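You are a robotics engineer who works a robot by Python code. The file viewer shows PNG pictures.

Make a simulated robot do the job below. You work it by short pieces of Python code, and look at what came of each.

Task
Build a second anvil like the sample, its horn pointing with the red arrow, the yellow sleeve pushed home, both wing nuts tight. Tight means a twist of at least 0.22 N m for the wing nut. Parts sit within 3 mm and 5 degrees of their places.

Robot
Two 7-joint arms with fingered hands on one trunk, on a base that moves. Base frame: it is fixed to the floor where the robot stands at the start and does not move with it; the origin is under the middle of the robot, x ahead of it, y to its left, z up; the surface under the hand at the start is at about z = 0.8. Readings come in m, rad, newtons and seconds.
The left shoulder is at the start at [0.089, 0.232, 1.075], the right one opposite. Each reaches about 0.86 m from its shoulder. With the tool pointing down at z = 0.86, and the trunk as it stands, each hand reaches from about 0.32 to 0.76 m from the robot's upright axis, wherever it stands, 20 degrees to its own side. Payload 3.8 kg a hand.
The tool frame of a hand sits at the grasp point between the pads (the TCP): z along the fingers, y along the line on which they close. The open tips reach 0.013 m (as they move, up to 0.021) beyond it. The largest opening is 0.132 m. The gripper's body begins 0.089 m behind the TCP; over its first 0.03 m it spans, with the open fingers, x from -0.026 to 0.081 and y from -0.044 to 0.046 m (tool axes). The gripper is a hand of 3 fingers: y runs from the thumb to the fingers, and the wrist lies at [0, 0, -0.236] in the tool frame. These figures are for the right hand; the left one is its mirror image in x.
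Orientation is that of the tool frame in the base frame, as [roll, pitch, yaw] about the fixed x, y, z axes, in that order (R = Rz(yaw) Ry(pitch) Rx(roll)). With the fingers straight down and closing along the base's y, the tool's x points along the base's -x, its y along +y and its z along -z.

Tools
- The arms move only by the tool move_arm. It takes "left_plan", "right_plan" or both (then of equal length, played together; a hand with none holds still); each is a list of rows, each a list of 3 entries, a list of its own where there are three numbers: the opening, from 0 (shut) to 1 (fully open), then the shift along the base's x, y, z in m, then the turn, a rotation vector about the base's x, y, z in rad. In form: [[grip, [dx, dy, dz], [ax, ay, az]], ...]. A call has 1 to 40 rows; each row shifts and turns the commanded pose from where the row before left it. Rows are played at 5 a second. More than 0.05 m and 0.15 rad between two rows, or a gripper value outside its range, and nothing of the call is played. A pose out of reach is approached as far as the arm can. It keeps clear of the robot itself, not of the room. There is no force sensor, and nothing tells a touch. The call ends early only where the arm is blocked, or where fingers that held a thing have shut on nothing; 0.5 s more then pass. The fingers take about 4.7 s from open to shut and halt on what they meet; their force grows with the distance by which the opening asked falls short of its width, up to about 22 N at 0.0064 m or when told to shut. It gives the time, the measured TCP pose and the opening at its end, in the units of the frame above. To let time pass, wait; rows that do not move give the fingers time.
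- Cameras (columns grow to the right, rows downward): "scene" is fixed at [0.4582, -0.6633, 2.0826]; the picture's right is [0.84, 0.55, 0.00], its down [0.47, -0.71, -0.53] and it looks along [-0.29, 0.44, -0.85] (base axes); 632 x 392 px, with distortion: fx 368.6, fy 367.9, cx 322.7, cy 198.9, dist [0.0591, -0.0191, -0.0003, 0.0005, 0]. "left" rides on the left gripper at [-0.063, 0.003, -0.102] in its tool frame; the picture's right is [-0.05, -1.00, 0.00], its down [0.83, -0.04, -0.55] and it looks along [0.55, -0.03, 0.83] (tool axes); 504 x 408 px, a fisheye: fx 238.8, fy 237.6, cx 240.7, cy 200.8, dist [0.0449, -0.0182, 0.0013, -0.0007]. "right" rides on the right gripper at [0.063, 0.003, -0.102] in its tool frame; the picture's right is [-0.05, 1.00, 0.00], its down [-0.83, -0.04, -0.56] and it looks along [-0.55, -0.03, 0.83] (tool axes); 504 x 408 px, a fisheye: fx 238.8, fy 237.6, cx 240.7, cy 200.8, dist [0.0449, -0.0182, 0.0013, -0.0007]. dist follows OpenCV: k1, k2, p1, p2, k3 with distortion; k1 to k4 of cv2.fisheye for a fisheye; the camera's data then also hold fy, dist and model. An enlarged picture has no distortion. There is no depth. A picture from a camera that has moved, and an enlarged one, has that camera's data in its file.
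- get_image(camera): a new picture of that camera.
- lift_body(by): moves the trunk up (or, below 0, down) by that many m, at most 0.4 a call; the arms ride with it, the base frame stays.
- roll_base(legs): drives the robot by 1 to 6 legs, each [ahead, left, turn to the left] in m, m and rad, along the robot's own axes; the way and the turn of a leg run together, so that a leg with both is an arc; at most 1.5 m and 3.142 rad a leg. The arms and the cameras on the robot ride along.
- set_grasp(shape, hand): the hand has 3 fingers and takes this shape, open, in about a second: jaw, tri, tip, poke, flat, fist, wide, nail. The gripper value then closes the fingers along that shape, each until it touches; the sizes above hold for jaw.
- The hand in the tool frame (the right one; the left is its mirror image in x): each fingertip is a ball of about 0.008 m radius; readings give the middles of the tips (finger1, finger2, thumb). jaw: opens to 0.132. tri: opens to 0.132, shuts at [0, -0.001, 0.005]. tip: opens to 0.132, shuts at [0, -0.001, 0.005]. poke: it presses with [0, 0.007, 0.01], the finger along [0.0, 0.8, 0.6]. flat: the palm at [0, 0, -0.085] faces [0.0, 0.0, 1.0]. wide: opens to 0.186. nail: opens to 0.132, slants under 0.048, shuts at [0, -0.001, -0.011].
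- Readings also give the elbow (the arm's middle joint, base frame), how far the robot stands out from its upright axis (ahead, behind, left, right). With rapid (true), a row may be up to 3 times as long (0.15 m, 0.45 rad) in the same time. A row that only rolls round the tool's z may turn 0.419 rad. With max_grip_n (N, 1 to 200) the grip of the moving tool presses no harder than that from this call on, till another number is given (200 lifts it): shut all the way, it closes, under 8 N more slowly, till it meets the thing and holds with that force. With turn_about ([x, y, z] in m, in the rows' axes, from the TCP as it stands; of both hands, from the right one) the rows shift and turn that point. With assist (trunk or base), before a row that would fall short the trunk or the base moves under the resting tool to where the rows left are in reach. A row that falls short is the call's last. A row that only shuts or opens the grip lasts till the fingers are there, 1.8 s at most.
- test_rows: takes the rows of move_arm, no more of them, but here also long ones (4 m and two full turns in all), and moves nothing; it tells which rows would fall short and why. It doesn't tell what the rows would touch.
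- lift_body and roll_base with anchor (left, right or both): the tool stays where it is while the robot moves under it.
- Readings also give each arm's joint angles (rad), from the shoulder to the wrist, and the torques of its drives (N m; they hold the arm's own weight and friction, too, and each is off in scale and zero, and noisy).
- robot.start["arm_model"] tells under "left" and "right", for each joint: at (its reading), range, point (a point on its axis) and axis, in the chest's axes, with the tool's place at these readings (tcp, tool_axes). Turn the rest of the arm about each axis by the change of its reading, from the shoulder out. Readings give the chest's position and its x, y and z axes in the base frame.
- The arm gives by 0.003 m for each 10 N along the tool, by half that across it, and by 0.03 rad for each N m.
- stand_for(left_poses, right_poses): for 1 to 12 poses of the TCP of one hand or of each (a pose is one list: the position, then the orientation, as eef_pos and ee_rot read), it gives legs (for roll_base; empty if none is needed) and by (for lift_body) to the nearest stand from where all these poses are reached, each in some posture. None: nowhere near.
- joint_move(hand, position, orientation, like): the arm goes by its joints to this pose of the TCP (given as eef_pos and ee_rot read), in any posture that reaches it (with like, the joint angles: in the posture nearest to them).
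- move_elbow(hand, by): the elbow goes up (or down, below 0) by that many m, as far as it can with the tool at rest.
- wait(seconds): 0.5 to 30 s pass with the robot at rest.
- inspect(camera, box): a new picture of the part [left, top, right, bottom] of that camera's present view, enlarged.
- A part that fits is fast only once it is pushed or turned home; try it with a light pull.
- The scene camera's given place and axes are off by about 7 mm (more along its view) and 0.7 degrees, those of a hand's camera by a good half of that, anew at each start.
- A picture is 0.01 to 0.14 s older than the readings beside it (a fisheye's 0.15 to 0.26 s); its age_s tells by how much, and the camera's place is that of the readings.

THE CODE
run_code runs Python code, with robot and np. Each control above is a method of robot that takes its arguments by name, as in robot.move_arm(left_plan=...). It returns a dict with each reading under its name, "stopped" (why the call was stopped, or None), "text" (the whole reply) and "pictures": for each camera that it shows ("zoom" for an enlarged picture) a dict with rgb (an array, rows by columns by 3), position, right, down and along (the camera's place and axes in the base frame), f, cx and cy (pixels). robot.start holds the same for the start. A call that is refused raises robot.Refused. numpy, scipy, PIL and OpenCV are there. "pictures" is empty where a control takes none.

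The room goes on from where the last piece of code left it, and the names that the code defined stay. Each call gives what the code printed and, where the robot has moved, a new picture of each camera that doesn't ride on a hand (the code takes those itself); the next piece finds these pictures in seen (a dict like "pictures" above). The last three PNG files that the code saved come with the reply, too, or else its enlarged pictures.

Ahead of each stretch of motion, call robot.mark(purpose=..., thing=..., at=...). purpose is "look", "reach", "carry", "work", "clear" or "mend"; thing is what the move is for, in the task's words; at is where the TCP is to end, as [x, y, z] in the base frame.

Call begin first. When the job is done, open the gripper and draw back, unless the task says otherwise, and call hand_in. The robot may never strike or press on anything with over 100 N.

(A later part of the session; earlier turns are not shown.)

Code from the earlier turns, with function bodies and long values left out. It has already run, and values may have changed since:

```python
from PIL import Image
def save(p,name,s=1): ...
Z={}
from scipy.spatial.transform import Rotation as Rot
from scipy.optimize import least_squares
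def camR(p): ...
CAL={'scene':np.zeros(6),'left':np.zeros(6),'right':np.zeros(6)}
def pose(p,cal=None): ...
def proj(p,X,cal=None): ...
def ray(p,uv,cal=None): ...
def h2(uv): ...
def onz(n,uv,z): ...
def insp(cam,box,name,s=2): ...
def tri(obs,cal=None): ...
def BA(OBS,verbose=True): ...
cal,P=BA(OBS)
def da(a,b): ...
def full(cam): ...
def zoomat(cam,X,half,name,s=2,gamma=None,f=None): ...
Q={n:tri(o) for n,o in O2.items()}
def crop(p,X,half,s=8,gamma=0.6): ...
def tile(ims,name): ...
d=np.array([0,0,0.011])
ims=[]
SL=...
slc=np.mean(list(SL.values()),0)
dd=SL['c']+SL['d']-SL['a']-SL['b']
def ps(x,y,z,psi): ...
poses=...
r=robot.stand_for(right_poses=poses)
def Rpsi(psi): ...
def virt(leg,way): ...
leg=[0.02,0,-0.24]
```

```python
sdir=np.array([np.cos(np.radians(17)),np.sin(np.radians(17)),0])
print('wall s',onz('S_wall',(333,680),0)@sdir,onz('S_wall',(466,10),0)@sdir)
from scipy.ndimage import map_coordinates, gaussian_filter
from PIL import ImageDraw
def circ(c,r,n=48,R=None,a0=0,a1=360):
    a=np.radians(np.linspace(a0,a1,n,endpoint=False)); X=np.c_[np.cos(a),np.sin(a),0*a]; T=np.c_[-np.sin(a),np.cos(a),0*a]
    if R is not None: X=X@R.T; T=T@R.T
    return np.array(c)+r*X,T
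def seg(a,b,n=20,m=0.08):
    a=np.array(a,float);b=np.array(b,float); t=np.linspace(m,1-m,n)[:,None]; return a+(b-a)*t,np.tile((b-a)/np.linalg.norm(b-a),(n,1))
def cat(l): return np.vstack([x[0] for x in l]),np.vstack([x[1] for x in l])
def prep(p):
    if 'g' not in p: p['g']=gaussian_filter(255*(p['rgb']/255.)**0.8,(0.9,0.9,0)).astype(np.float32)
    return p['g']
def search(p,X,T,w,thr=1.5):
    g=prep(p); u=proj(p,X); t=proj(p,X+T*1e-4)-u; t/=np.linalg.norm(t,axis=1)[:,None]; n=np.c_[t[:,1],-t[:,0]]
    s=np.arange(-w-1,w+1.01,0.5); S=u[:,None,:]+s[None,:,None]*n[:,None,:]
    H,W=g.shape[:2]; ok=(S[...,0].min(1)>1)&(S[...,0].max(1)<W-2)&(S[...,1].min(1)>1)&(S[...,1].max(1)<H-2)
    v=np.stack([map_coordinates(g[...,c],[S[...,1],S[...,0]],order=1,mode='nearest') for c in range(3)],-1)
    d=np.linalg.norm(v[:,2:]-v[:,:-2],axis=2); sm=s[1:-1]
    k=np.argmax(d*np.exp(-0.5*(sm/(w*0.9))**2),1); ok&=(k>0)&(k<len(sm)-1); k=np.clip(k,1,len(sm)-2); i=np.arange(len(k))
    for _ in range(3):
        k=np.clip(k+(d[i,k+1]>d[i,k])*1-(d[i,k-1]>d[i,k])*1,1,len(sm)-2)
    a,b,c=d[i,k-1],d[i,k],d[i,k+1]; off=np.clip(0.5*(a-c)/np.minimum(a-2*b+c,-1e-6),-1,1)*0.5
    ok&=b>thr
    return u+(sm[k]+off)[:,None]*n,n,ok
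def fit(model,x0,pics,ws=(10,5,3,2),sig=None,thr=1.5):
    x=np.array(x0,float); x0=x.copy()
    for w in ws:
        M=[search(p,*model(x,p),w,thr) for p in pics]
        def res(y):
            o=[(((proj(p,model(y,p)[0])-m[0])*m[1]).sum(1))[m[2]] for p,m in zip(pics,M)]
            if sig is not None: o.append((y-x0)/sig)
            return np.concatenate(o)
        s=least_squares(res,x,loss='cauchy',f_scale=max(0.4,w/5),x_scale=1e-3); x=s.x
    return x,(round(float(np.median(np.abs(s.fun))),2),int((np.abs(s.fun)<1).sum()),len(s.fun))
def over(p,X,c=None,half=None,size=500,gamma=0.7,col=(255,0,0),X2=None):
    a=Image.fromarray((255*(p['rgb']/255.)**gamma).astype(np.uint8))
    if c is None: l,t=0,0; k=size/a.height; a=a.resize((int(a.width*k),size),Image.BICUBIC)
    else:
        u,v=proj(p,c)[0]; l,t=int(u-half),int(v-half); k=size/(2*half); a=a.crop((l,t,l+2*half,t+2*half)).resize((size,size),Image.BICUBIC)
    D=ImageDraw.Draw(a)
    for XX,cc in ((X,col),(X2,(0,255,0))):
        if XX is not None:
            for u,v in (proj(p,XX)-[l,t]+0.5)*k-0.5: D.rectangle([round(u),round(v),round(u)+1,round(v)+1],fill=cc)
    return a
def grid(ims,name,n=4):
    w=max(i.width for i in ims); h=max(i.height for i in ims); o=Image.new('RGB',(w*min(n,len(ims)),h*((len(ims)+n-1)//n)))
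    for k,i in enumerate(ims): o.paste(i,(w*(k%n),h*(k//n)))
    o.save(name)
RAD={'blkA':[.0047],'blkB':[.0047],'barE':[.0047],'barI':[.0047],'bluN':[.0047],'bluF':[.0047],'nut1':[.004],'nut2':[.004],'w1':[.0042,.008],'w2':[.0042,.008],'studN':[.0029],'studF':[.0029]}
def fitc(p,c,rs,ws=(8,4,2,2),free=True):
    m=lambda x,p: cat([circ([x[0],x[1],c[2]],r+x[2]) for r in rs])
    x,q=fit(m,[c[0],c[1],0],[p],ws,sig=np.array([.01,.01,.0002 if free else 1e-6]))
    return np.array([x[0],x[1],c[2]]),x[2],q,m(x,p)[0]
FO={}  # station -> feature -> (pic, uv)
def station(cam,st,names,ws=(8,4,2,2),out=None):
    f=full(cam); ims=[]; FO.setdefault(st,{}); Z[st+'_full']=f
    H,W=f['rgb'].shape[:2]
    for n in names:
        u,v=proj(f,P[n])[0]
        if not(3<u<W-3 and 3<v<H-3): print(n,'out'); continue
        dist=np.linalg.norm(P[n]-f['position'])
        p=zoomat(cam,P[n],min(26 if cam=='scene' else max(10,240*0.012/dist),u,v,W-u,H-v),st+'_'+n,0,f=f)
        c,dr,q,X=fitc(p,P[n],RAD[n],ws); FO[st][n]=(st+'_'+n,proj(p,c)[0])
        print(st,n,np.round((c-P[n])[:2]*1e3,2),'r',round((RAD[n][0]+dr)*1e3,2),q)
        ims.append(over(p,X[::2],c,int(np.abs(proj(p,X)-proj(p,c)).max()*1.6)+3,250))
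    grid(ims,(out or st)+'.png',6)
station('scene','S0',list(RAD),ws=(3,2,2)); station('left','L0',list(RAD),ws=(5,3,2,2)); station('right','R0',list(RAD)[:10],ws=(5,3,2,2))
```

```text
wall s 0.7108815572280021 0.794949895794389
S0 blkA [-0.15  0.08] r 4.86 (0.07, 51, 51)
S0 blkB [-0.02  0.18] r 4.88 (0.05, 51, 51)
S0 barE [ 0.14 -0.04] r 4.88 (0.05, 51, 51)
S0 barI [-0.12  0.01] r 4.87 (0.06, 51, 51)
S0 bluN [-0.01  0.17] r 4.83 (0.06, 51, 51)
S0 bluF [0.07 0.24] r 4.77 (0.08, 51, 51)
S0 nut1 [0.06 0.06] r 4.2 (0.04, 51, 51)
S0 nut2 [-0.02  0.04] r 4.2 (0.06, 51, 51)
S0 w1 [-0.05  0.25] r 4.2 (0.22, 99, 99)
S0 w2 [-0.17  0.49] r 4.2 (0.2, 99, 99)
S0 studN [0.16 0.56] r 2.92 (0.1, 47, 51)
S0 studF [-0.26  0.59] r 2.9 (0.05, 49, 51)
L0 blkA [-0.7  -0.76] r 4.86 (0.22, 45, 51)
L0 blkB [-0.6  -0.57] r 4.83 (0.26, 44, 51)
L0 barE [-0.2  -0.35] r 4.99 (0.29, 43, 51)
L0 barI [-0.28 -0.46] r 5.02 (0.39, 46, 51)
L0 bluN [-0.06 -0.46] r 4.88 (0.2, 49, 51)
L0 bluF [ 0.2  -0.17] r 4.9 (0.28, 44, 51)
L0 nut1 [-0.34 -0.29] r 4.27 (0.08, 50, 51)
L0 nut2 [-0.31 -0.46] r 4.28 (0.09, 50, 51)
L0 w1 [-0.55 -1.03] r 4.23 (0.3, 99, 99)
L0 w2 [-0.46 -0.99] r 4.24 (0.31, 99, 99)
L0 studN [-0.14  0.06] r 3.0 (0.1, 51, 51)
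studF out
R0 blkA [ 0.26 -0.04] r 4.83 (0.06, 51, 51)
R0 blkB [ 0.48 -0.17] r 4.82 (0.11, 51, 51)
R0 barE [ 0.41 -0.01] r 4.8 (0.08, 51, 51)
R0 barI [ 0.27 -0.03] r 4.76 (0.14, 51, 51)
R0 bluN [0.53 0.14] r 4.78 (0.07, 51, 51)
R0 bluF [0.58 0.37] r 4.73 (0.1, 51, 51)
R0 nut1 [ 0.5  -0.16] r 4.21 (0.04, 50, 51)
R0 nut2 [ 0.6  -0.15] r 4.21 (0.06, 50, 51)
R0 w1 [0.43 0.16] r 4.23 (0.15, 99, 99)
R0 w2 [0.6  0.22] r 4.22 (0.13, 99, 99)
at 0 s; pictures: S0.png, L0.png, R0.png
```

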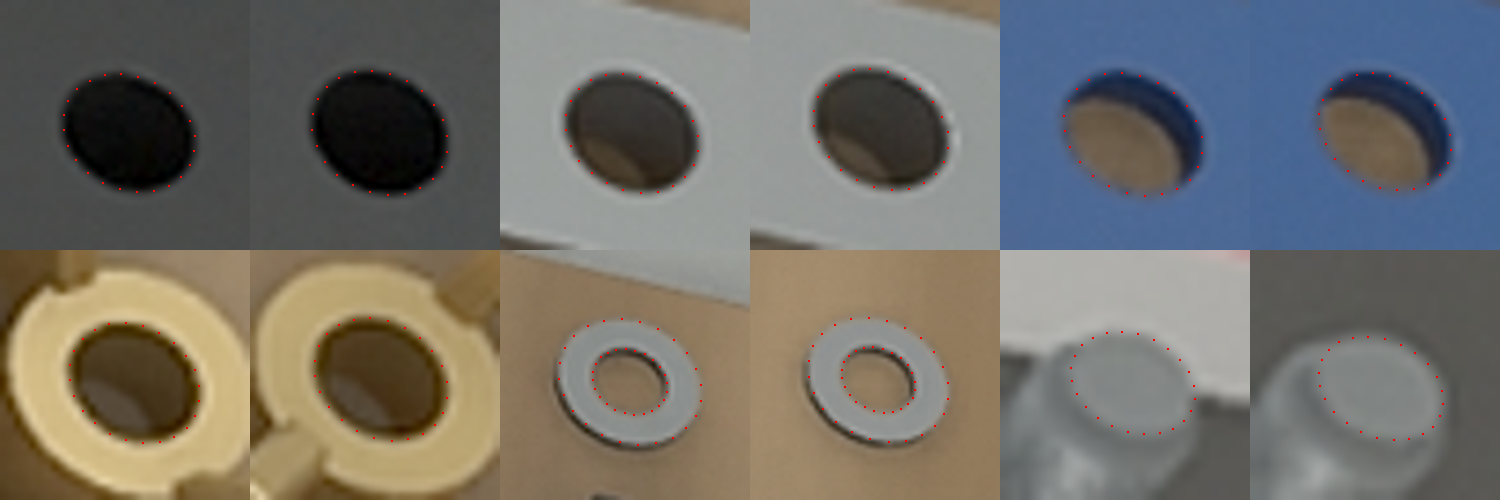

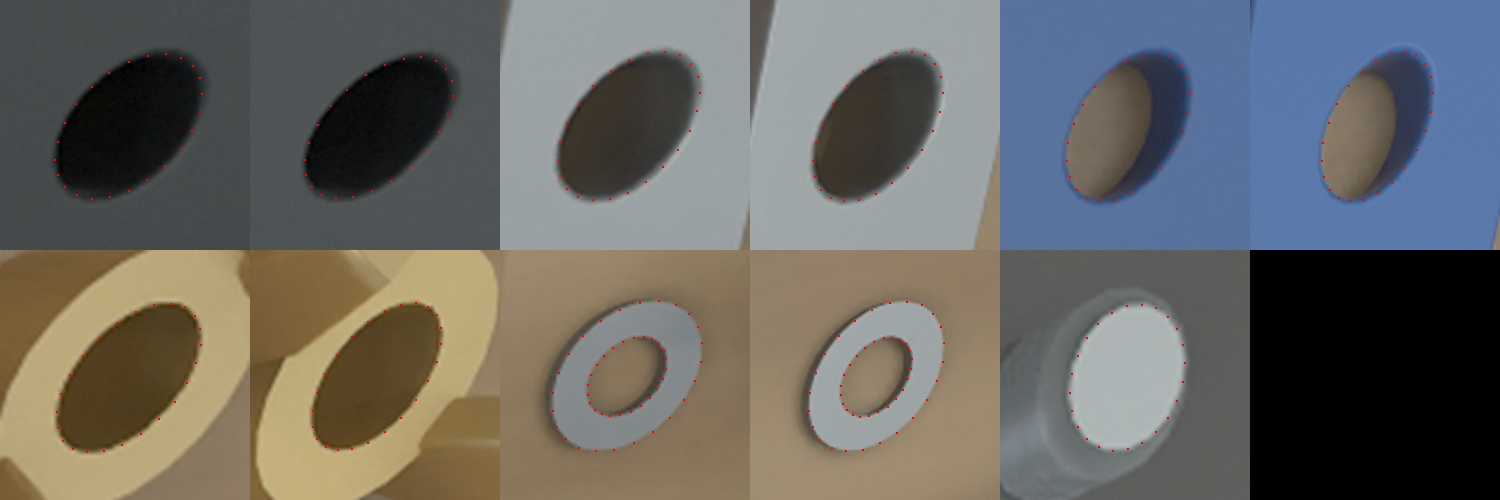

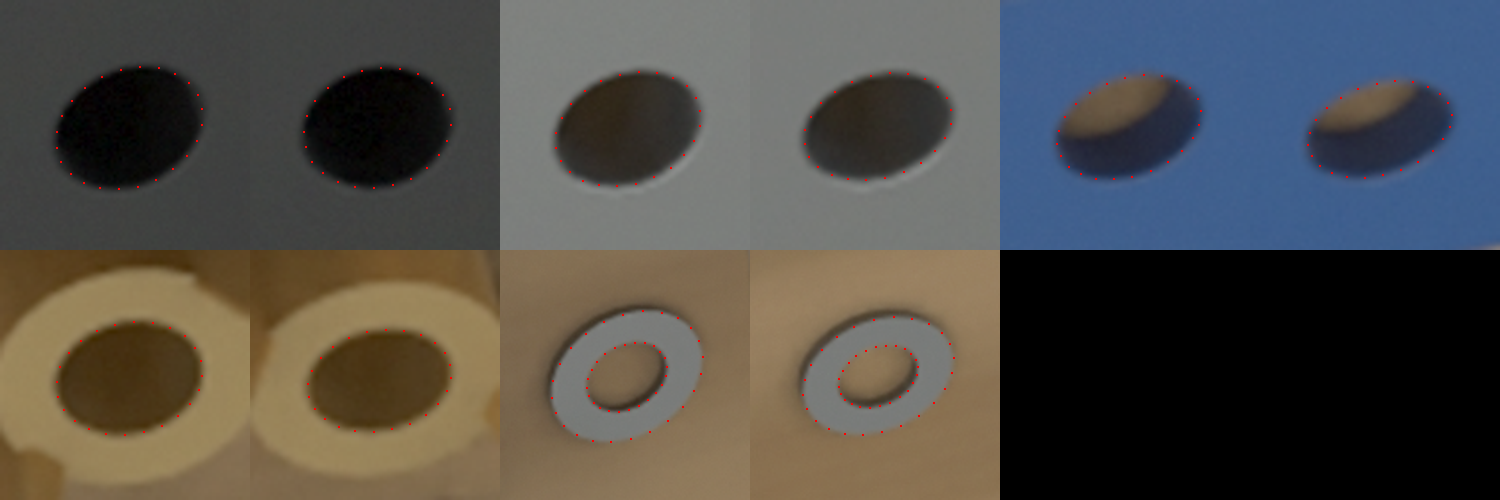

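```python
insp('left',[5,60,70,160],'L_wall')
KEYS=['stopped','clock','left_eef_pos','left_ee_rot','left_width','left_fingertips','left_joint angles','left_joint torques','left_elbow']
def show(r,extra=()):
    for k in KEYS+list(extra): print(k,r.get(k))
robot.mark(purpose='reach',thing='black block',at=[0.513,0.040,0.826])
r=robot.roll_base(legs=[[0.02,0,-0.24]]); print(r['text']); last=r
f=full('left'); save(f,'left.png',2); print(f['position'],camR(f))
f=full('right'); save(f,'right.png',2)
```

```text
clock: 1.1
left_eef_pos: [0.5762, 0.2599, 1.1103]
left_ee_rot: [3.14, -0.002, 2.898]
left_width: 0.1322
left_shape: jaw
left_fingertips: [[-0.012, 0.0739, 0.0051], [0.0122, 0.0751, 0.005], [0.0001, -0.0749, 0.0034]]
left_joint angles: [2.623, 1.588, -1.587, 1.475, -1.176, 2.012, -1.079]
left_joint torques: [13.25, -3.79, 7.17, -2.35, -0.06, -0.14, 0.04]
left_elbow: [0.3593, 0.4171, 1.2099]
right_eef_pos: [0.3645, -0.1441, 1.0392]
right_ee_rot: [3.14, 0.001, 2.894]
right_width: 0.1321
right_shape: jaw
right_fingertips: [[0.0119, 0.0739, 0.0051], [-0.012, 0.0741, 0.0053], [0.0003, -0.0748, 0.0041]]
right_joint angles: [2.201, 0.873, -0.878, 1.981, 2.026, -1.934, 0.171]
right_joint torques: [10.89, 3.48, 4.08, -2.48, -0.07, 0.19, 0.1]
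right_elbow: [0.3182, -0.4138, 1.1568]
trunk travel left (down, up): [-0.358, 0.123]
robot x, y, heading: [0.0181, -0.0029, -0.248]
stands out: [0.563, 0.28, 0.558, 0.396]
chest position: [0.0646, -0.014, 1.0574]
chest axes: [[0.8537, -0.213, -0.4752], [0.2422, 0.9702, 0.0002], [0.4611, -0.1152, 0.8799]]
[0.6375 0.2477 1.215 ] [[-0.1911 -0.8162 -0.5452]
 [-0.9816  0.1576  0.1082]
 [-0.0024  0.5558 -0.8313]]
at 1 s; pictures: scene, L_wall.png, left.png, right.png
```

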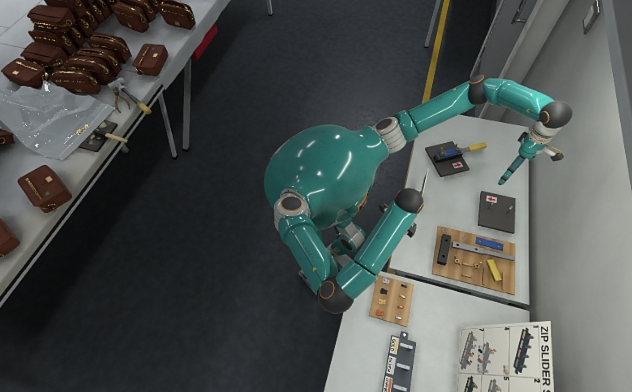

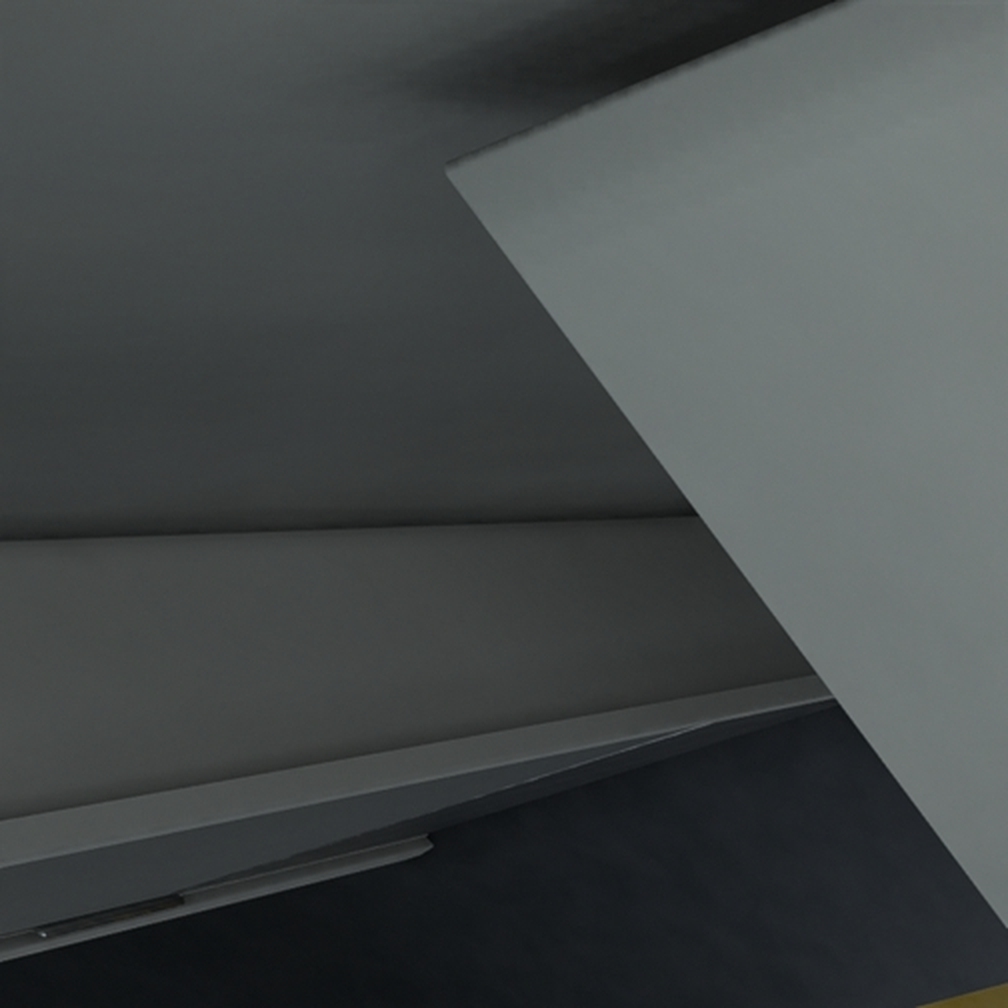

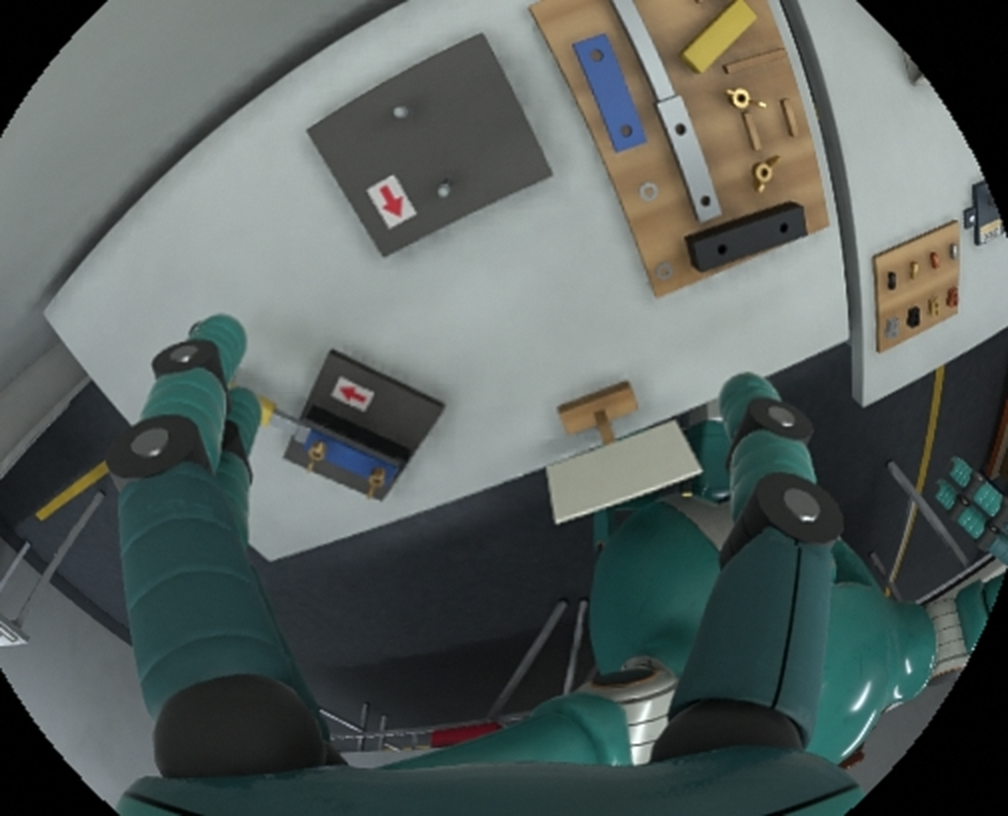

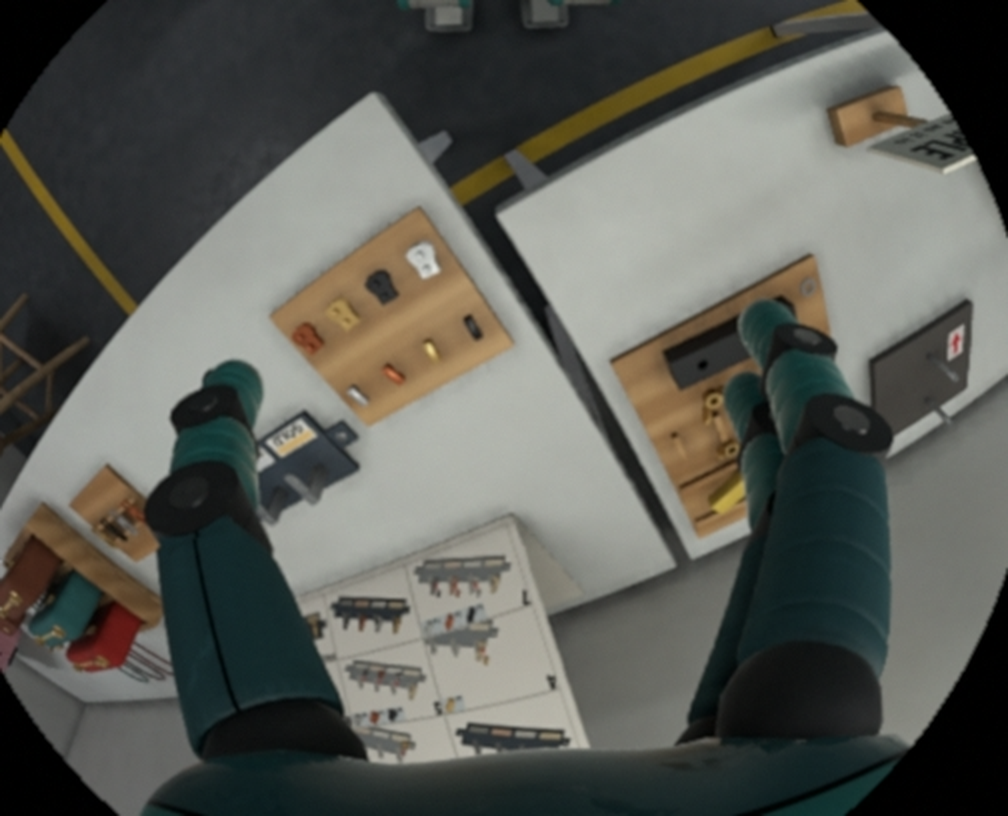

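```python
# wall: vertical junction seen from two places
def vline(obs):
    A=[];b=[]
    for n,u,v in obs:
        t,d=ray(Z[n],h2((u,v))); nn=np.array([-d[1],d[0]]); nn/=np.linalg.norm(nn); A.append(nn); b.append(nn@t[:2])
    return np.linalg.lstsq(np.array(A),np.array(b),rcond=None)[0]
w=vline([('S_wall',920,0),('L_wall',0,540),('L_wall',690,515)]); print('wall',w,w@sdir[:2])
for k in ['blkA','blkB','barE','barI','bluN','bluF']: RAD[k]=[.0048]
for k in ['nut1','nut2']: RAD[k]=[.0042]
for k in ['studN','studF']: RAD[k]=[.00295]
COR={}
for pre in ['ar','sar']:
    for i in range(4): COR[f'{pre}{i+1}']=(f'{pre}{(i+1)%4+1}',f'{pre}{(i-1)%4+1}')
ST={}   # station -> (t,R) solved camera pose
def pose(p,cal=None):
    if cal is None and p.get('st') in ST: return ST[p['st']]
    c=(cal or CAL)[p['cam']]
    if 'R' not in p: p['R']=camR(p)
    R=p['R']; return np.array(p['position'])+R@c[:3], R@Rot.from_rotvec(c[3:]).as_matrix()
def unit(v): v=np.array(v,float); return v/np.linalg.norm(v)
def fitf(p,n,ws):
    c=P[n]
    if n in RAD: return fitc(p,c,RAD[n],ws)
    ds=[unit(P[k]-c) for k in COR[n]]
    m=lambda x,p: cat([seg([x[0],x[1],c[2]],np.array([x[0],x[1],c[2]])+d*0.012,14) for d in ds])
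    x,q=fit(m,c[:2],[p],ws,sig=np.array([.01,.01]),thr=4); return np.array([x[0],x[1],c[2]]),0,q,m(x,p)[0]
STC={'S0':'scene','L0':'left','R0':'right'}
def station(cam,st,names,ws=(14,8,4,2,2),out=None):
    f=dict(full(cam)); f['st']=st; ims=[]; FO.setdefault(st,{}); Z[st+'_full']=f; STC[st]=cam
    H,W=f['rgb'].shape[:2]
    for n in names:
        u,v=proj(f,P[n])[0]
        if not(3<u<W-3 and 3<v<H-3): print(n,'out'); continue
        dist=np.linalg.norm(P[n]-f['position'])
        p=zoomat(cam,P[n],min(26 if cam=='scene' else max(10,240*0.03/dist),u,v,W-u,H-v),st+'_'+n,0,f=f); p['st']=st
        try: c,dr,q,X=fitf(p,n,ws)
        except Exception as e: print(n,'fail'); continue
        good=q[0]<0.45 and q[1]>0.7*len(X)
        if good: FO[st][n]=(st+'_'+n,proj(p,c)[0])
        print(st,n,np.round((c-P[n])[:2]*1e3,2),'dr',round(dr*1e3,2),q,'' if good else 'BAD')
        ims.append(over(p,X[::2],c,int(np.abs(proj(p,X)-proj(p,c)).max()*1.6)+3,200))
    grid(ims,(out or st)+'.png',7)
for n,p in Z.items():
    p['st']={'left':'L0','right':'R0','scene':'S0'}[p['cam']]
for n,im,st in [(k,'L_base','L0') for k in ['ar1','ar2','ar3','ar4','studF']]+[(k,'L_sample','L0') for k in ['sar1','sar2','sar3','sar4']]+[(k,'R_sign','R0') for k in ['sar1','sar2','sar3','sar4']]:
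    c,dr,q,X=fitf(Z[im],n,(3,2,2)); FO[st][n]=(im,proj(Z[im],c)[0]); print(n,q)
station('scene','S0',list(COR),ws=(3,2,2))
station('left','L1',list(RAD)+list(COR))
station('right','R1',['studN','studF','w1','blkB','nut1','ar1','ar2','ar3','ar4'])
```

```text
wall [0.4673 1.2786] 0.820734997322293
ar1 (0.03, 30, 30)
ar2 (0.04, 30, 30)
ar3 (0.04, 30, 30)
ar4 (0.06, 30, 30)
studF (0.08, 51, 51)
sar1 (0.05, 30, 30)
sar2 (0.03, 30, 30)
sar3 (0.03, 30, 30)
sar4 (0.04, 30, 30)
sar1 (0.05, 30, 30)
sar2 (0.03, 30, 30)
sar3 (0.06, 30, 30)
sar4 (0.04, 30, 30)
S0 ar1 [-0.05 -0.11] dr 0.0 (0.05, 30, 30) 
S0 ar2 [-0.08 -0.26] dr 0.0 (0.03, 30, 30) 
S0 ar3 [ 0.   -0.35] dr 0.0 (0.09, 26, 28) 
S0 ar4 [-0.03 -0.16] dr 0.0 (0.04, 30, 30) 
S0 sar1 [ 0.35 -0.29] dr 0.0 (0.05, 30, 30) 
S0 sar2 [-0.02 -0.1 ] dr 0.0 (0.05, 30, 30) 
S0 sar3 [ 0.03 -0.09] dr 0.0 (0.05, 30, 30) 
S0 sar4 [ 0.12 -0.3 ] dr 0.0 (0.06, 30, 30) 
L1 blkA [ 1.83 -0.71] dr 0.0 (0.6, 7, 11) BAD
L1 blkB [ 2.8  -1.65] dr 0.0 (0.32, 8, 10) BAD
L1 barE [ 0.58 -0.22] dr 0.6 (1.05, 11, 22) BAD
L1 barI [ 1.34 -1.26] dr 0.64 (0.91, 11, 22) BAD
L1 bluN [ 0.4  -2.37] dr -0.18 (0.9, 12, 20) BAD
L1 bluF [ 0.88 -2.75] dr 0.53 (1.08, 10, 24) BAD
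L1 nut1 [-1.12 -0.7 ] dr -1.19 (0.83, 19, 35) BAD
L1 nut2 [ 0.35 -0.59] dr 0.6 (0.56, 23, 37) BAD
L1 w1 [0.06 2.03] dr -0.54 (0.7, 33, 55) BAD
L1 w2 [0.31 4.25] dr 2.99 (0.59, 13, 21) BAD
L1 studN [ 1.65 -2.42] dr -0.0 (0.18, 7, 10) BAD
L1 studF [0. 0.] dr 0.0 (0.0, 3, 3) BAD
L1 ar1 [0. 0.] dr 0.0 (0.0, 2, 2) BAD
L1 ar2 [0. 0.] dr 0.0 (0.0, 2, 2) BAD
L1 ar3 [-0.79 -2.17] dr 0.0 (0.16, 25, 25) 
L1 ar4 [-0.2   0.69] dr 0.0 (0.07, 3, 5) BAD
L1 sar1 [-0.41  0.74] dr 0.0 (0.07, 17, 21) BAD
L1 sar2 [0.23 0.26] dr 0.0 (0.03, 5, 5) BAD
L1 sar3 [0.16 0.19] dr 0.0 (0.04, 6, 6) BAD
L1 sar4 [ 0.08 -0.08] dr 0.0 (0.19, 26, 26) 
R1 studN [ 1.22 -1.05] dr 0.01 (0.23, 9, 13) BAD
R1 studF [ 0.36 -0.82] dr 4.23 (1.45, 11, 28) BAD
R1 w1 [-0.37 -0.53] dr -0.51 (1.19, 7, 15) BAD
R1 blkB [0. 0.] dr 0.0 (0.0, 3, 3) BAD
R1 nut1 [-1.84 -0.88] dr 1.88 (0.47, 20, 34) BAD
R1 ar1 [ 0.46 -1.9 ] dr 0.0 (0.37, 16, 16) BAD
R1 ar2 [ 0.56 -2.71] dr 0.0 (0.41, 16, 16) BAD
R1 ar3 [-0.12 -0.85] dr 0.0 (0.09, 4, 7) BAD
R1 ar4 [ 0.32 -1.17] dr 0.0 (0.03, 4, 5) BAD
at 1 s; pictures: S0.png, L1.png, R1.png
```

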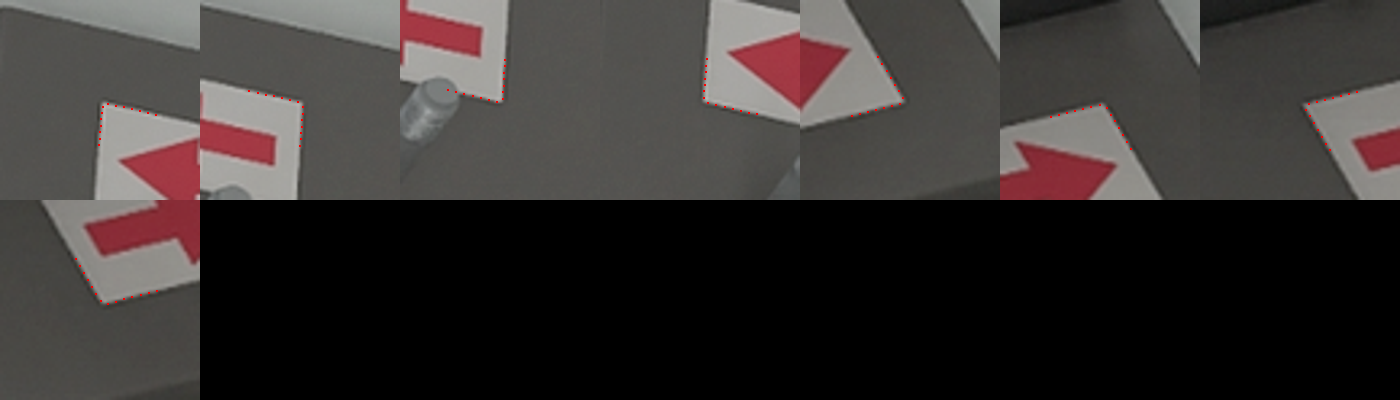

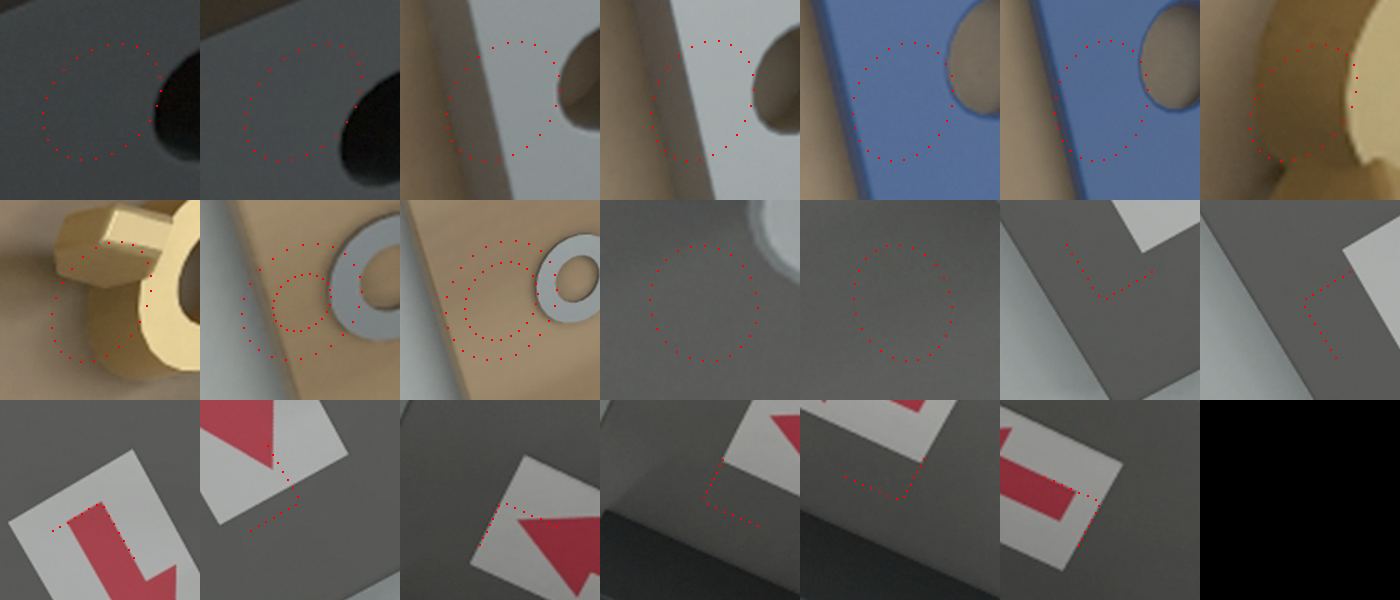

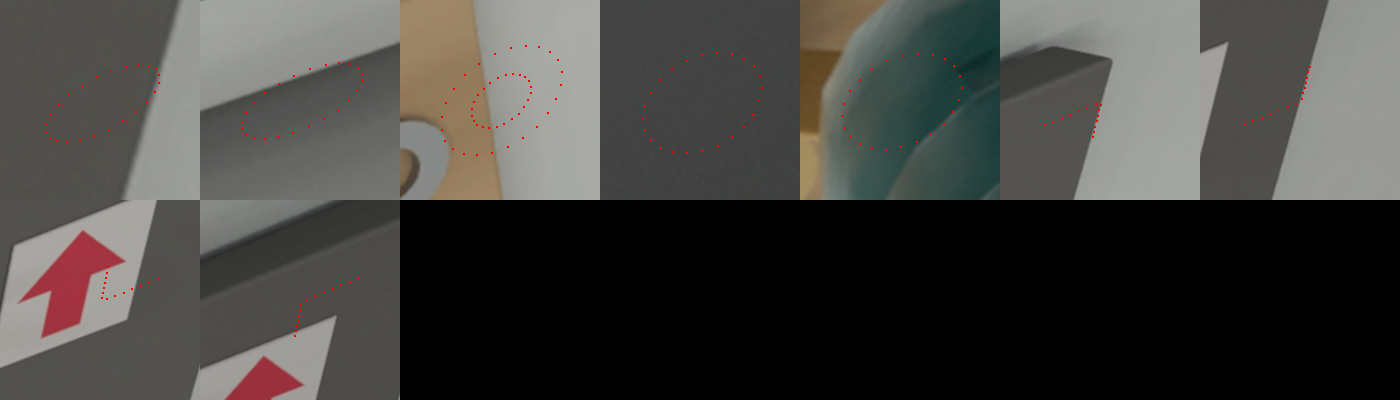

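```python
man={'blkA':(722,249),'blkB':(784,228),'barE':(706,201),'barI':(680,129),'bluN':(626,131),'bluF':(597,55),'studN':(443,190),'studF':(400,112),'w1':(664,271),'w2':(649,191)}
def planar(x): return Rot.from_euler('z',x[2]).as_matrix(),np.array([x[0],x[1],0])
f1=Z['L1_full']; Xs=np.array([P[n] for n in man]); U=h2(np.array(list(man.values())))
s=least_squares(lambda x:(proj(f1,Xs@planar(x)[0].T+planar(x)[1])-U).ravel(),[0,0,0]); print(s.x,np.abs(s.fun).max())
ODO=s.x.copy(); Ro,to=planar(ODO)
P0=dict(P); P={n:Ro@X+to for n,X in P0.items()}
NOM={'S0':Z['S0_full'],'L0':Z['left0'],'R0':Z['right0']}
for st,p in NOM.items():
    t,R=pose(p,CAL); ST[st]=(Ro@t+to,Ro@R)
FO['L1']={};FO['R1']={}
station('left','L1',list(RAD)+list(COR))
station('right','R1',['studN','studF','w1','blkB','nut1','ar1','ar2','ar3','ar4'])
```

```text
[ 0.0003  0.0006 -0.0185] 0.7896399552117828
L1 blkA [-1.51 -1.23] dr 0.09 (0.15, 49, 51) 
L1 blkB [-1.34 -1.39] dr 0.08 (0.14, 50, 51) 
L1 barE [-0.79 -0.84] dr 0.13 (0.17, 50, 51) 
L1 barI [-0.7 -0.9] dr 0.28 (0.16, 48, 51) 
L1 bluN [-0.51 -0.76] dr 0.12 (0.29, 49, 51) 
L1 bluF [ 0.03 -0.37] dr 0.13 (0.19, 44, 51) 
L1 nut1 [-0.85 -1.19] dr 0.08 (0.08, 51, 51) 
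L1 nut2 [-0.64 -1.33] dr 0.1 (0.12, 51, 51) 
L1 w1 [-1.4  -1.11] dr 0.04 (0.27, 99, 99) 
L1 w2 [-1.16 -1.08] dr 0.06 (0.33, 99, 99) 
L1 studN [-0.9   0.72] dr 0.05 (0.06, 51, 51) 
L1 studF [-0.64  0.87] dr 0.06 (0.1, 51, 51) 
L1 ar1 [-0.57  0.68] dr 0.0 (0.07, 30, 30) 
L1 ar2 [-0.46  0.77] dr 0.0 (0.03, 30, 30) 
L1 ar3 [-0.38  0.54] dr 0.0 (0.02, 30, 30) 
L1 ar4 [-0.55  0.5 ] dr 0.0 (0.03, 30, 30) 
L1 sar1 [-0.7   0.79] dr 0.0 (0.09, 30, 30) 
L1 sar2 [-0.95  0.8 ] dr 0.0 (0.08, 30, 30) 
L1 sar3 [-0.96  0.77] dr 0.0 (0.08, 30, 30) 
L1 sar4 [-0.95  0.65] dr 0.0 (0.06, 30, 30) 
R1 studN [0. 0.] dr 0.0 (0.0, 3, 3) BAD
R1 studF [-1.38 -1.02] dr 2.28 (0.24, 12, 15) BAD
R1 w1 [-0.05  0.21] dr -1.03 (1.31, 16, 39) BAD
R1 blkB [-4.82 -1.16] dr 0.0 (0.35, 9, 10) BAD
R1 nut1 [ 1.41 -0.96] dr -1.53 (0.64, 27, 40) BAD
R1 ar1 [0. 0.] dr 0.0 (0.0, 2, 2) BAD
R1 ar2 [1.6  0.38] dr 0.0 (0.1, 3, 4) BAD
R1 ar3 [0.83 1.11] dr 0.0 (0.17, 25, 25) 
R1 ar4 [-0.55  3.09] dr 0.0 (0.15, 5, 7) BAD
at 1 s; pictures: L1.png, R1.png
```

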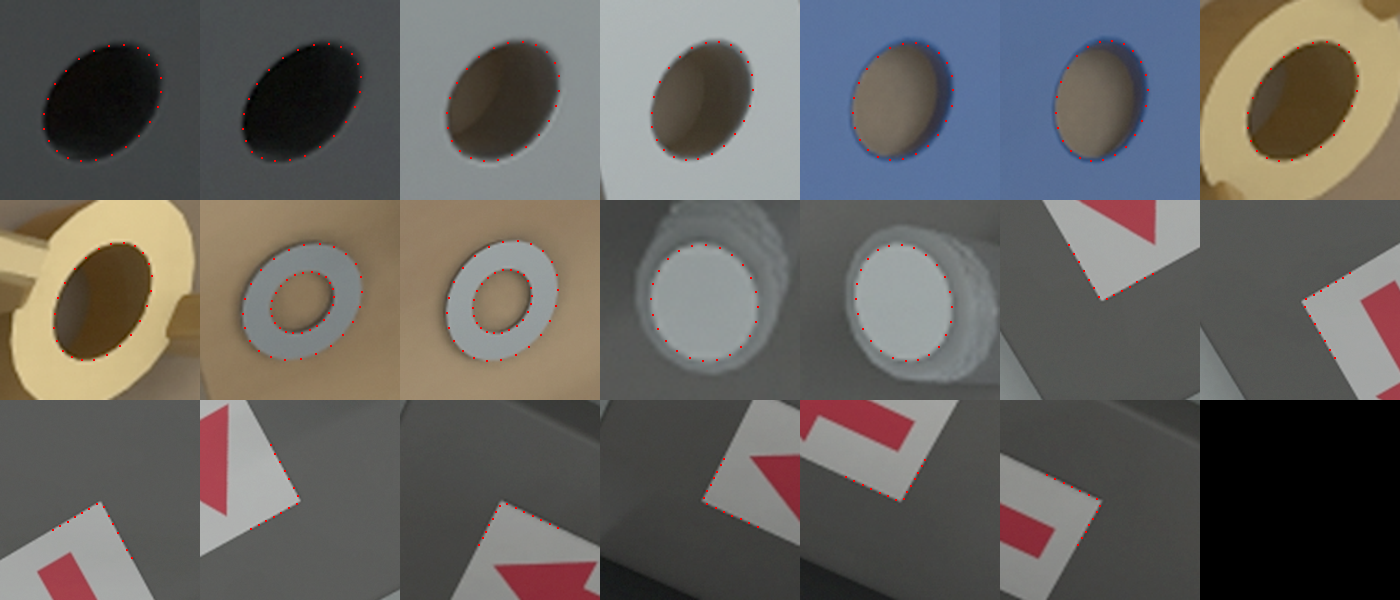

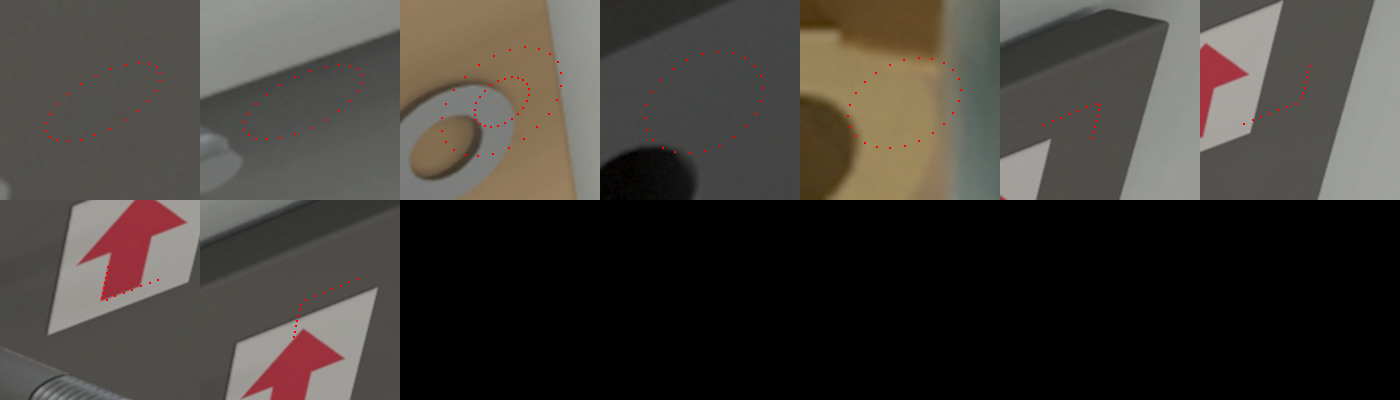

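```python
P=dict(P0); ST.clear(); FO.pop('R1')
last=robot.wait(seconds=0.5); show(last,['right_eef_pos','robot x, y, heading','chest position'])
station('left','L2',list(RAD)+list(COR)); print(Z['L2_full']['position'],Z['L2_full']['age_s'])
station('right','R1',['studN','studF','w1','blkB','nut1','ar1','ar2','ar3','ar4'])
```

```text
stopped None
clock 1.6
left_eef_pos [0.5762, 0.2603, 1.1102]
left_ee_rot [3.141, 0.0, 2.9]
left_width 0.1322
left_fingertips [[-0.012, 0.0739, 0.0051], [0.0122, 0.0751, 0.005], [0.0001, -0.0749, 0.0034]]
left_joint angles [2.623, 1.59, -1.587, 1.477, -1.176, 2.011, -1.079]
left_joint torques [13.33, -4.84, 7.1, -2.28, 0.02, -0.1, 0.01]
left_elbow [0.359, 0.4188, 1.2088]
right_eef_pos [0.3646, -0.1439, 1.0391]
robot x, y, heading [0.0181, -0.0029, -0.248]
chest position [0.0646, -0.014, 1.0574]
L2 blkA [-1.25 -0.9 ] dr 0.06 (0.11, 51, 51) 
L2 blkB [-1.11 -0.56] dr 0.05 (0.13, 51, 51) 
L2 barE [-0.81 -0.51] dr 0.11 (0.17, 51, 51) 
L2 barI [-1.08 -0.61] dr 0.25 (0.15, 49, 51) 
L2 bluN [-0.96 -0.73] dr 0.11 (0.2, 49, 51) 
L2 bluF [-0.89 -0.48] dr 0.09 (0.26, 46, 51) 
L2 nut1 [-0.98 -0.39] dr 0.05 (0.1, 51, 51) 
L2 nut2 [-1.12 -0.49] dr 0.06 (0.1, 51, 51) 
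L2 w1 [-1.21 -1.08] dr 0.01 (0.31, 99, 99) 
L2 w2 [-1.32 -1.02] dr 0.03 (0.34, 99, 99) 
L2 studN [-1.11 -0.22] dr 0.04 (0.09, 51, 51) 
L2 studF [-1.23 -0.2 ] dr 0.03 (0.08, 51, 51) 
L2 ar1 [-0.85 -0.4 ] dr 0.0 (0.04, 30, 30) 
L2 ar2 [-0.9  -0.39] dr 0.0 (0.03, 30, 30) 
L2 ar3 [-0.86 -0.5 ] dr 0.0 (0.04, 30, 30) 
L2 ar4 [-0.85 -0.49] dr 0.0 (0.06, 30, 30) 
L2 sar1 [-0.71 -0.48] dr 0.0 (0.08, 30, 30) 
L2 sar2 [-0.96 -0.46] dr 0.0 (0.06, 30, 30) 
L2 sar3 [-0.88 -0.43] dr 0.0 (0.05, 30, 30) 
L2 sar4 [-0.87 -0.53] dr 0.0 (0.06, 30, 30) 
[0.6375 0.248  1.2135] 0.19
R1 studN [1.99 0.36] dr 0.03 (0.09, 50, 51) 
R1 studF [1.77 0.13] dr 0.03 (0.08, 49, 51) 
R1 w1 [ 1.63 -0.54] dr 0.03 (0.18, 99, 99) 
R1 blkB [ 1.49 -0.89] dr 0.01 (0.2, 50, 51) 
R1 nut1 [0.25 0.  ] dr -0.55 (0.82, 19, 34) BAD
R1 ar1 [ 1.55 -0.8 ] dr 0.0 (0.05, 30, 30) 
R1 ar2 [ 1.61 -0.76] dr 0.0 (0.06, 30, 30) 
R1 ar3 [ 1.42 -0.97] dr 0.0 (0.06, 30, 30) 
R1 ar4 [ 1.55 -0.78] dr 0.0 (0.08, 30, 30)
at 2 s; pictures: scene, L2.png, R1.png
```

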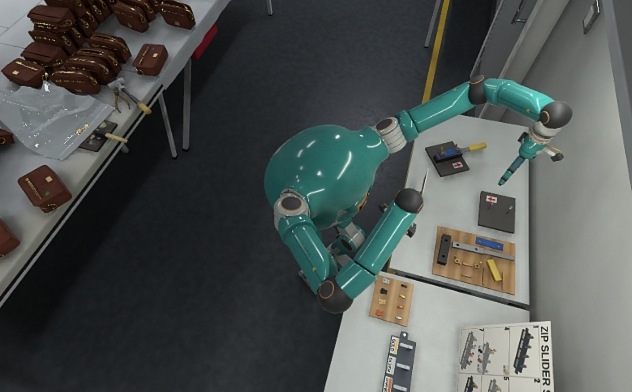

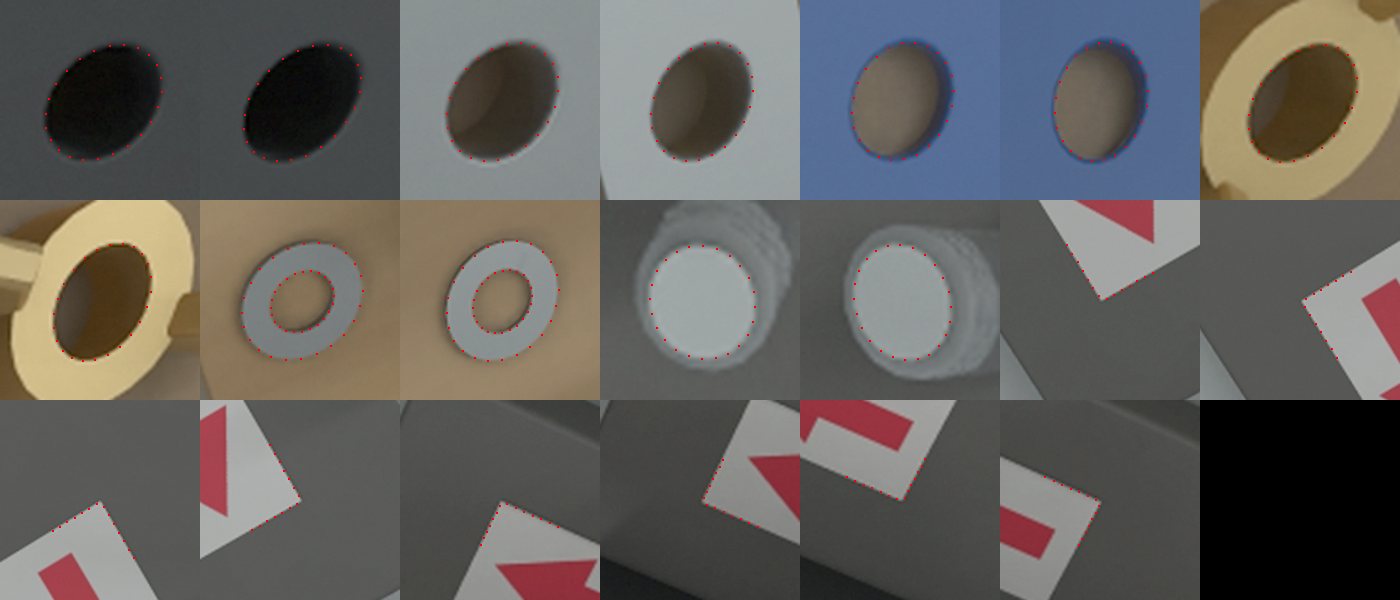

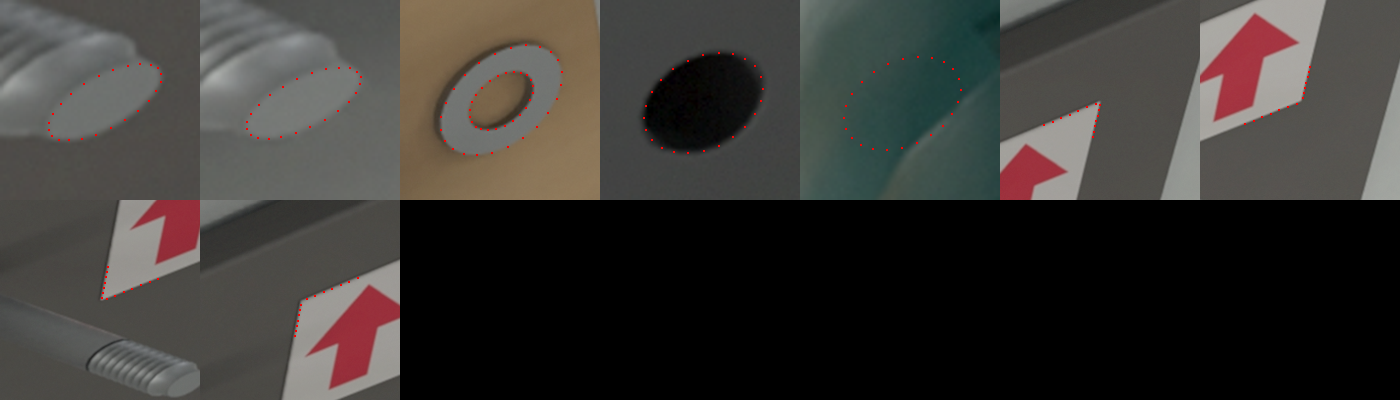

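```python
FREE={'L1'}
RD={'L0':robot.start,'L2':last}
NOM={'S0':Z['S0_full'],'L0':Z['left0'],'R0':Z['right0']}
LEV=[['ar1','ar2','ar3','ar4','sar1','sar2','sar3','sar4'],['blkA','blkB'],['barE','barI'],['bluN','bluF'],['nut1','nut2'],['studF','studN'],['w1','w2']]
def BA2(sp=0.001,sr=0.001,pr=True):
    sts=[s for s in FO if len(FO[s])>=2]
    names=[n for n in P if sum(n in FO[s] for s in sts)>=2]
    cams=['scene','left','right']
    sig={'scene':[.005,.005,.008,.008,.008,.008],'left':[.0025]*3+[.005]*3,'right':[.0025]*3+[.005]*3}
    nom={s:NOM.get(s) or Z[s+'_full'] for s in sts}
    ob={}
    for s in sts:
        l=[(names.index(n),unit([(uv[0]-Z[im]['cx'])/Z[im]['f'],(uv[1]-Z[im]['cy'])/Z[im]['f'],1]),0.00025 if n[0]=='w' else 0.00012 if n[0]=='b' else 0.00006) for n,(im,uv) in FO[s].items() if n in names]
        ob[s]=(np.array([a[0] for a in l]),np.array([a[1] for a in l]),np.array([a[2] for a in l]))
    ns=len(sts)
    def un(x):
        cal={c:x[6*i:6*i+6] for i,c in enumerate(cams)}; E=x[18:18+6*ns].reshape(-1,6); X=x[18+6*ns:].reshape(-1,3); T={}
        for s,e in zip(sts,E):
            t,R=pose(nom[s],cal); T[s]=(t+e[:3],Rot.from_rotvec(e[3:]).as_matrix()@R)
        return cal,E,X,T
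    def res(x):
        cal,E,X,T=un(x); o=[]
        for s in sts:
            i,d,sg=ob[s]; t,R=T[s]; o.append((np.cross((X[i]-t)@R,d)/sg[:,None]).ravel())
        for s,e in zip(sts,E):
            k=30 if s in FREE else 0.01 if STC[s]=='scene' else 1
            o.append(e/(k*np.array([sp]*3+[sr]*3)))
        for g in LEV:
            z=np.array([X[names.index(n),2] for n in g if n in names])
            if len(z): o.append((z-z.mean())/0.00005)
        for c in cams: o.append(cal[c]/sig[c])
        return np.concatenate(o)
    s=least_squares(res,np.r_[np.concatenate([CAL[c] for c in cams]),np.zeros(6*ns),np.array([P[n] for n in names]).ravel()],x_scale=1e-3)
    s=least_squares(res,s.x,x_scale=1e-3,loss='soft_l1',f_scale=2)
    cal,E,X,T=un(s.x); CAL.update(cal); ST.update(T); P.update(dict(zip(names,X)))
    print('rms',np.sqrt(np.mean(s.fun**2)).round(2),'max',np.abs(s.fun).max().round(1))
    for c in cams: print(c,(cal[c]*1e3).round(1))
    for st,e in zip(sts,E): print(st,(e*1e3).round(2))
    if pr:
        for n in names:
            if 'ar' not in n[:3] or n[:3]=='bar' or n=='ar1': print(n,P[n])
BA2()
for a,b in [('blkA','blkB'),('barE','barI'),('bluN','bluF'),('studN','studF'),('ar1','ar2'),('ar2','ar3')]: print(a,b,da(a,b))
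save(Z['R1_studN'],'a.png',2)
```

```text
rms 0.64 max 4.7
scene [-1.2 -2.5  5.9 -4.7 -7.9  7.3]
left [-1.4 -0.   0.7  3.2  5.1  2.3]
right [-2.7  0.1 -0.8 -5.2  4.8  3.2]
S0 [-0.  0. -0. -0.  0. -0.]
L0 [-0.19 -0.62 -0.58  0.38  0.81  0.16]
R0 [ 0.53 -0.6  -0.11  0.72  0.24 -0.58]
L1 [-3.97 10.63 -1.82  1.01  2.51 18.57]
L2 [ 0.33  0.8   0.48 -0.83 -0.77 -0.16]
R1 [-0.55  0.34  0.23 -0.59 -0.31  0.57]
blkA [0.5039 0.0704 0.8337]
blkB [0.52   0.0069 0.8337]
barE [0.5458 0.0817 0.8237]
barI [0.6081 0.1019 0.8237]
bluN [0.6091 0.146  0.8167]
bluF [0.6724 0.1624 0.8166]
nut1 [0.5687 0.0226 0.822 ]
nut2 [0.6339 0.0436 0.822 ]
w1 [0.4816 0.118  0.8136]
w2 [0.5557 0.1299 0.8136]
studF [0.649  0.3131 0.8652]
studN [0.5862 0.2944 0.8652]
ar1 [0.5584 0.3494 0.8177]
blkA blkB (np.float64(65.5), np.float64(-75.8))
barE barI (np.float64(65.4), np.float64(17.9))
bluN bluF (np.float64(65.4), np.float64(14.6))
studN studF (np.float64(65.5), np.float64(16.5))
ar1 ar2 (np.float64(37.8), np.float64(16.4))
ar2 ar3 (np.float64(25.8), np.float64(-73.5))
at 2 s; pictures: a.png
```

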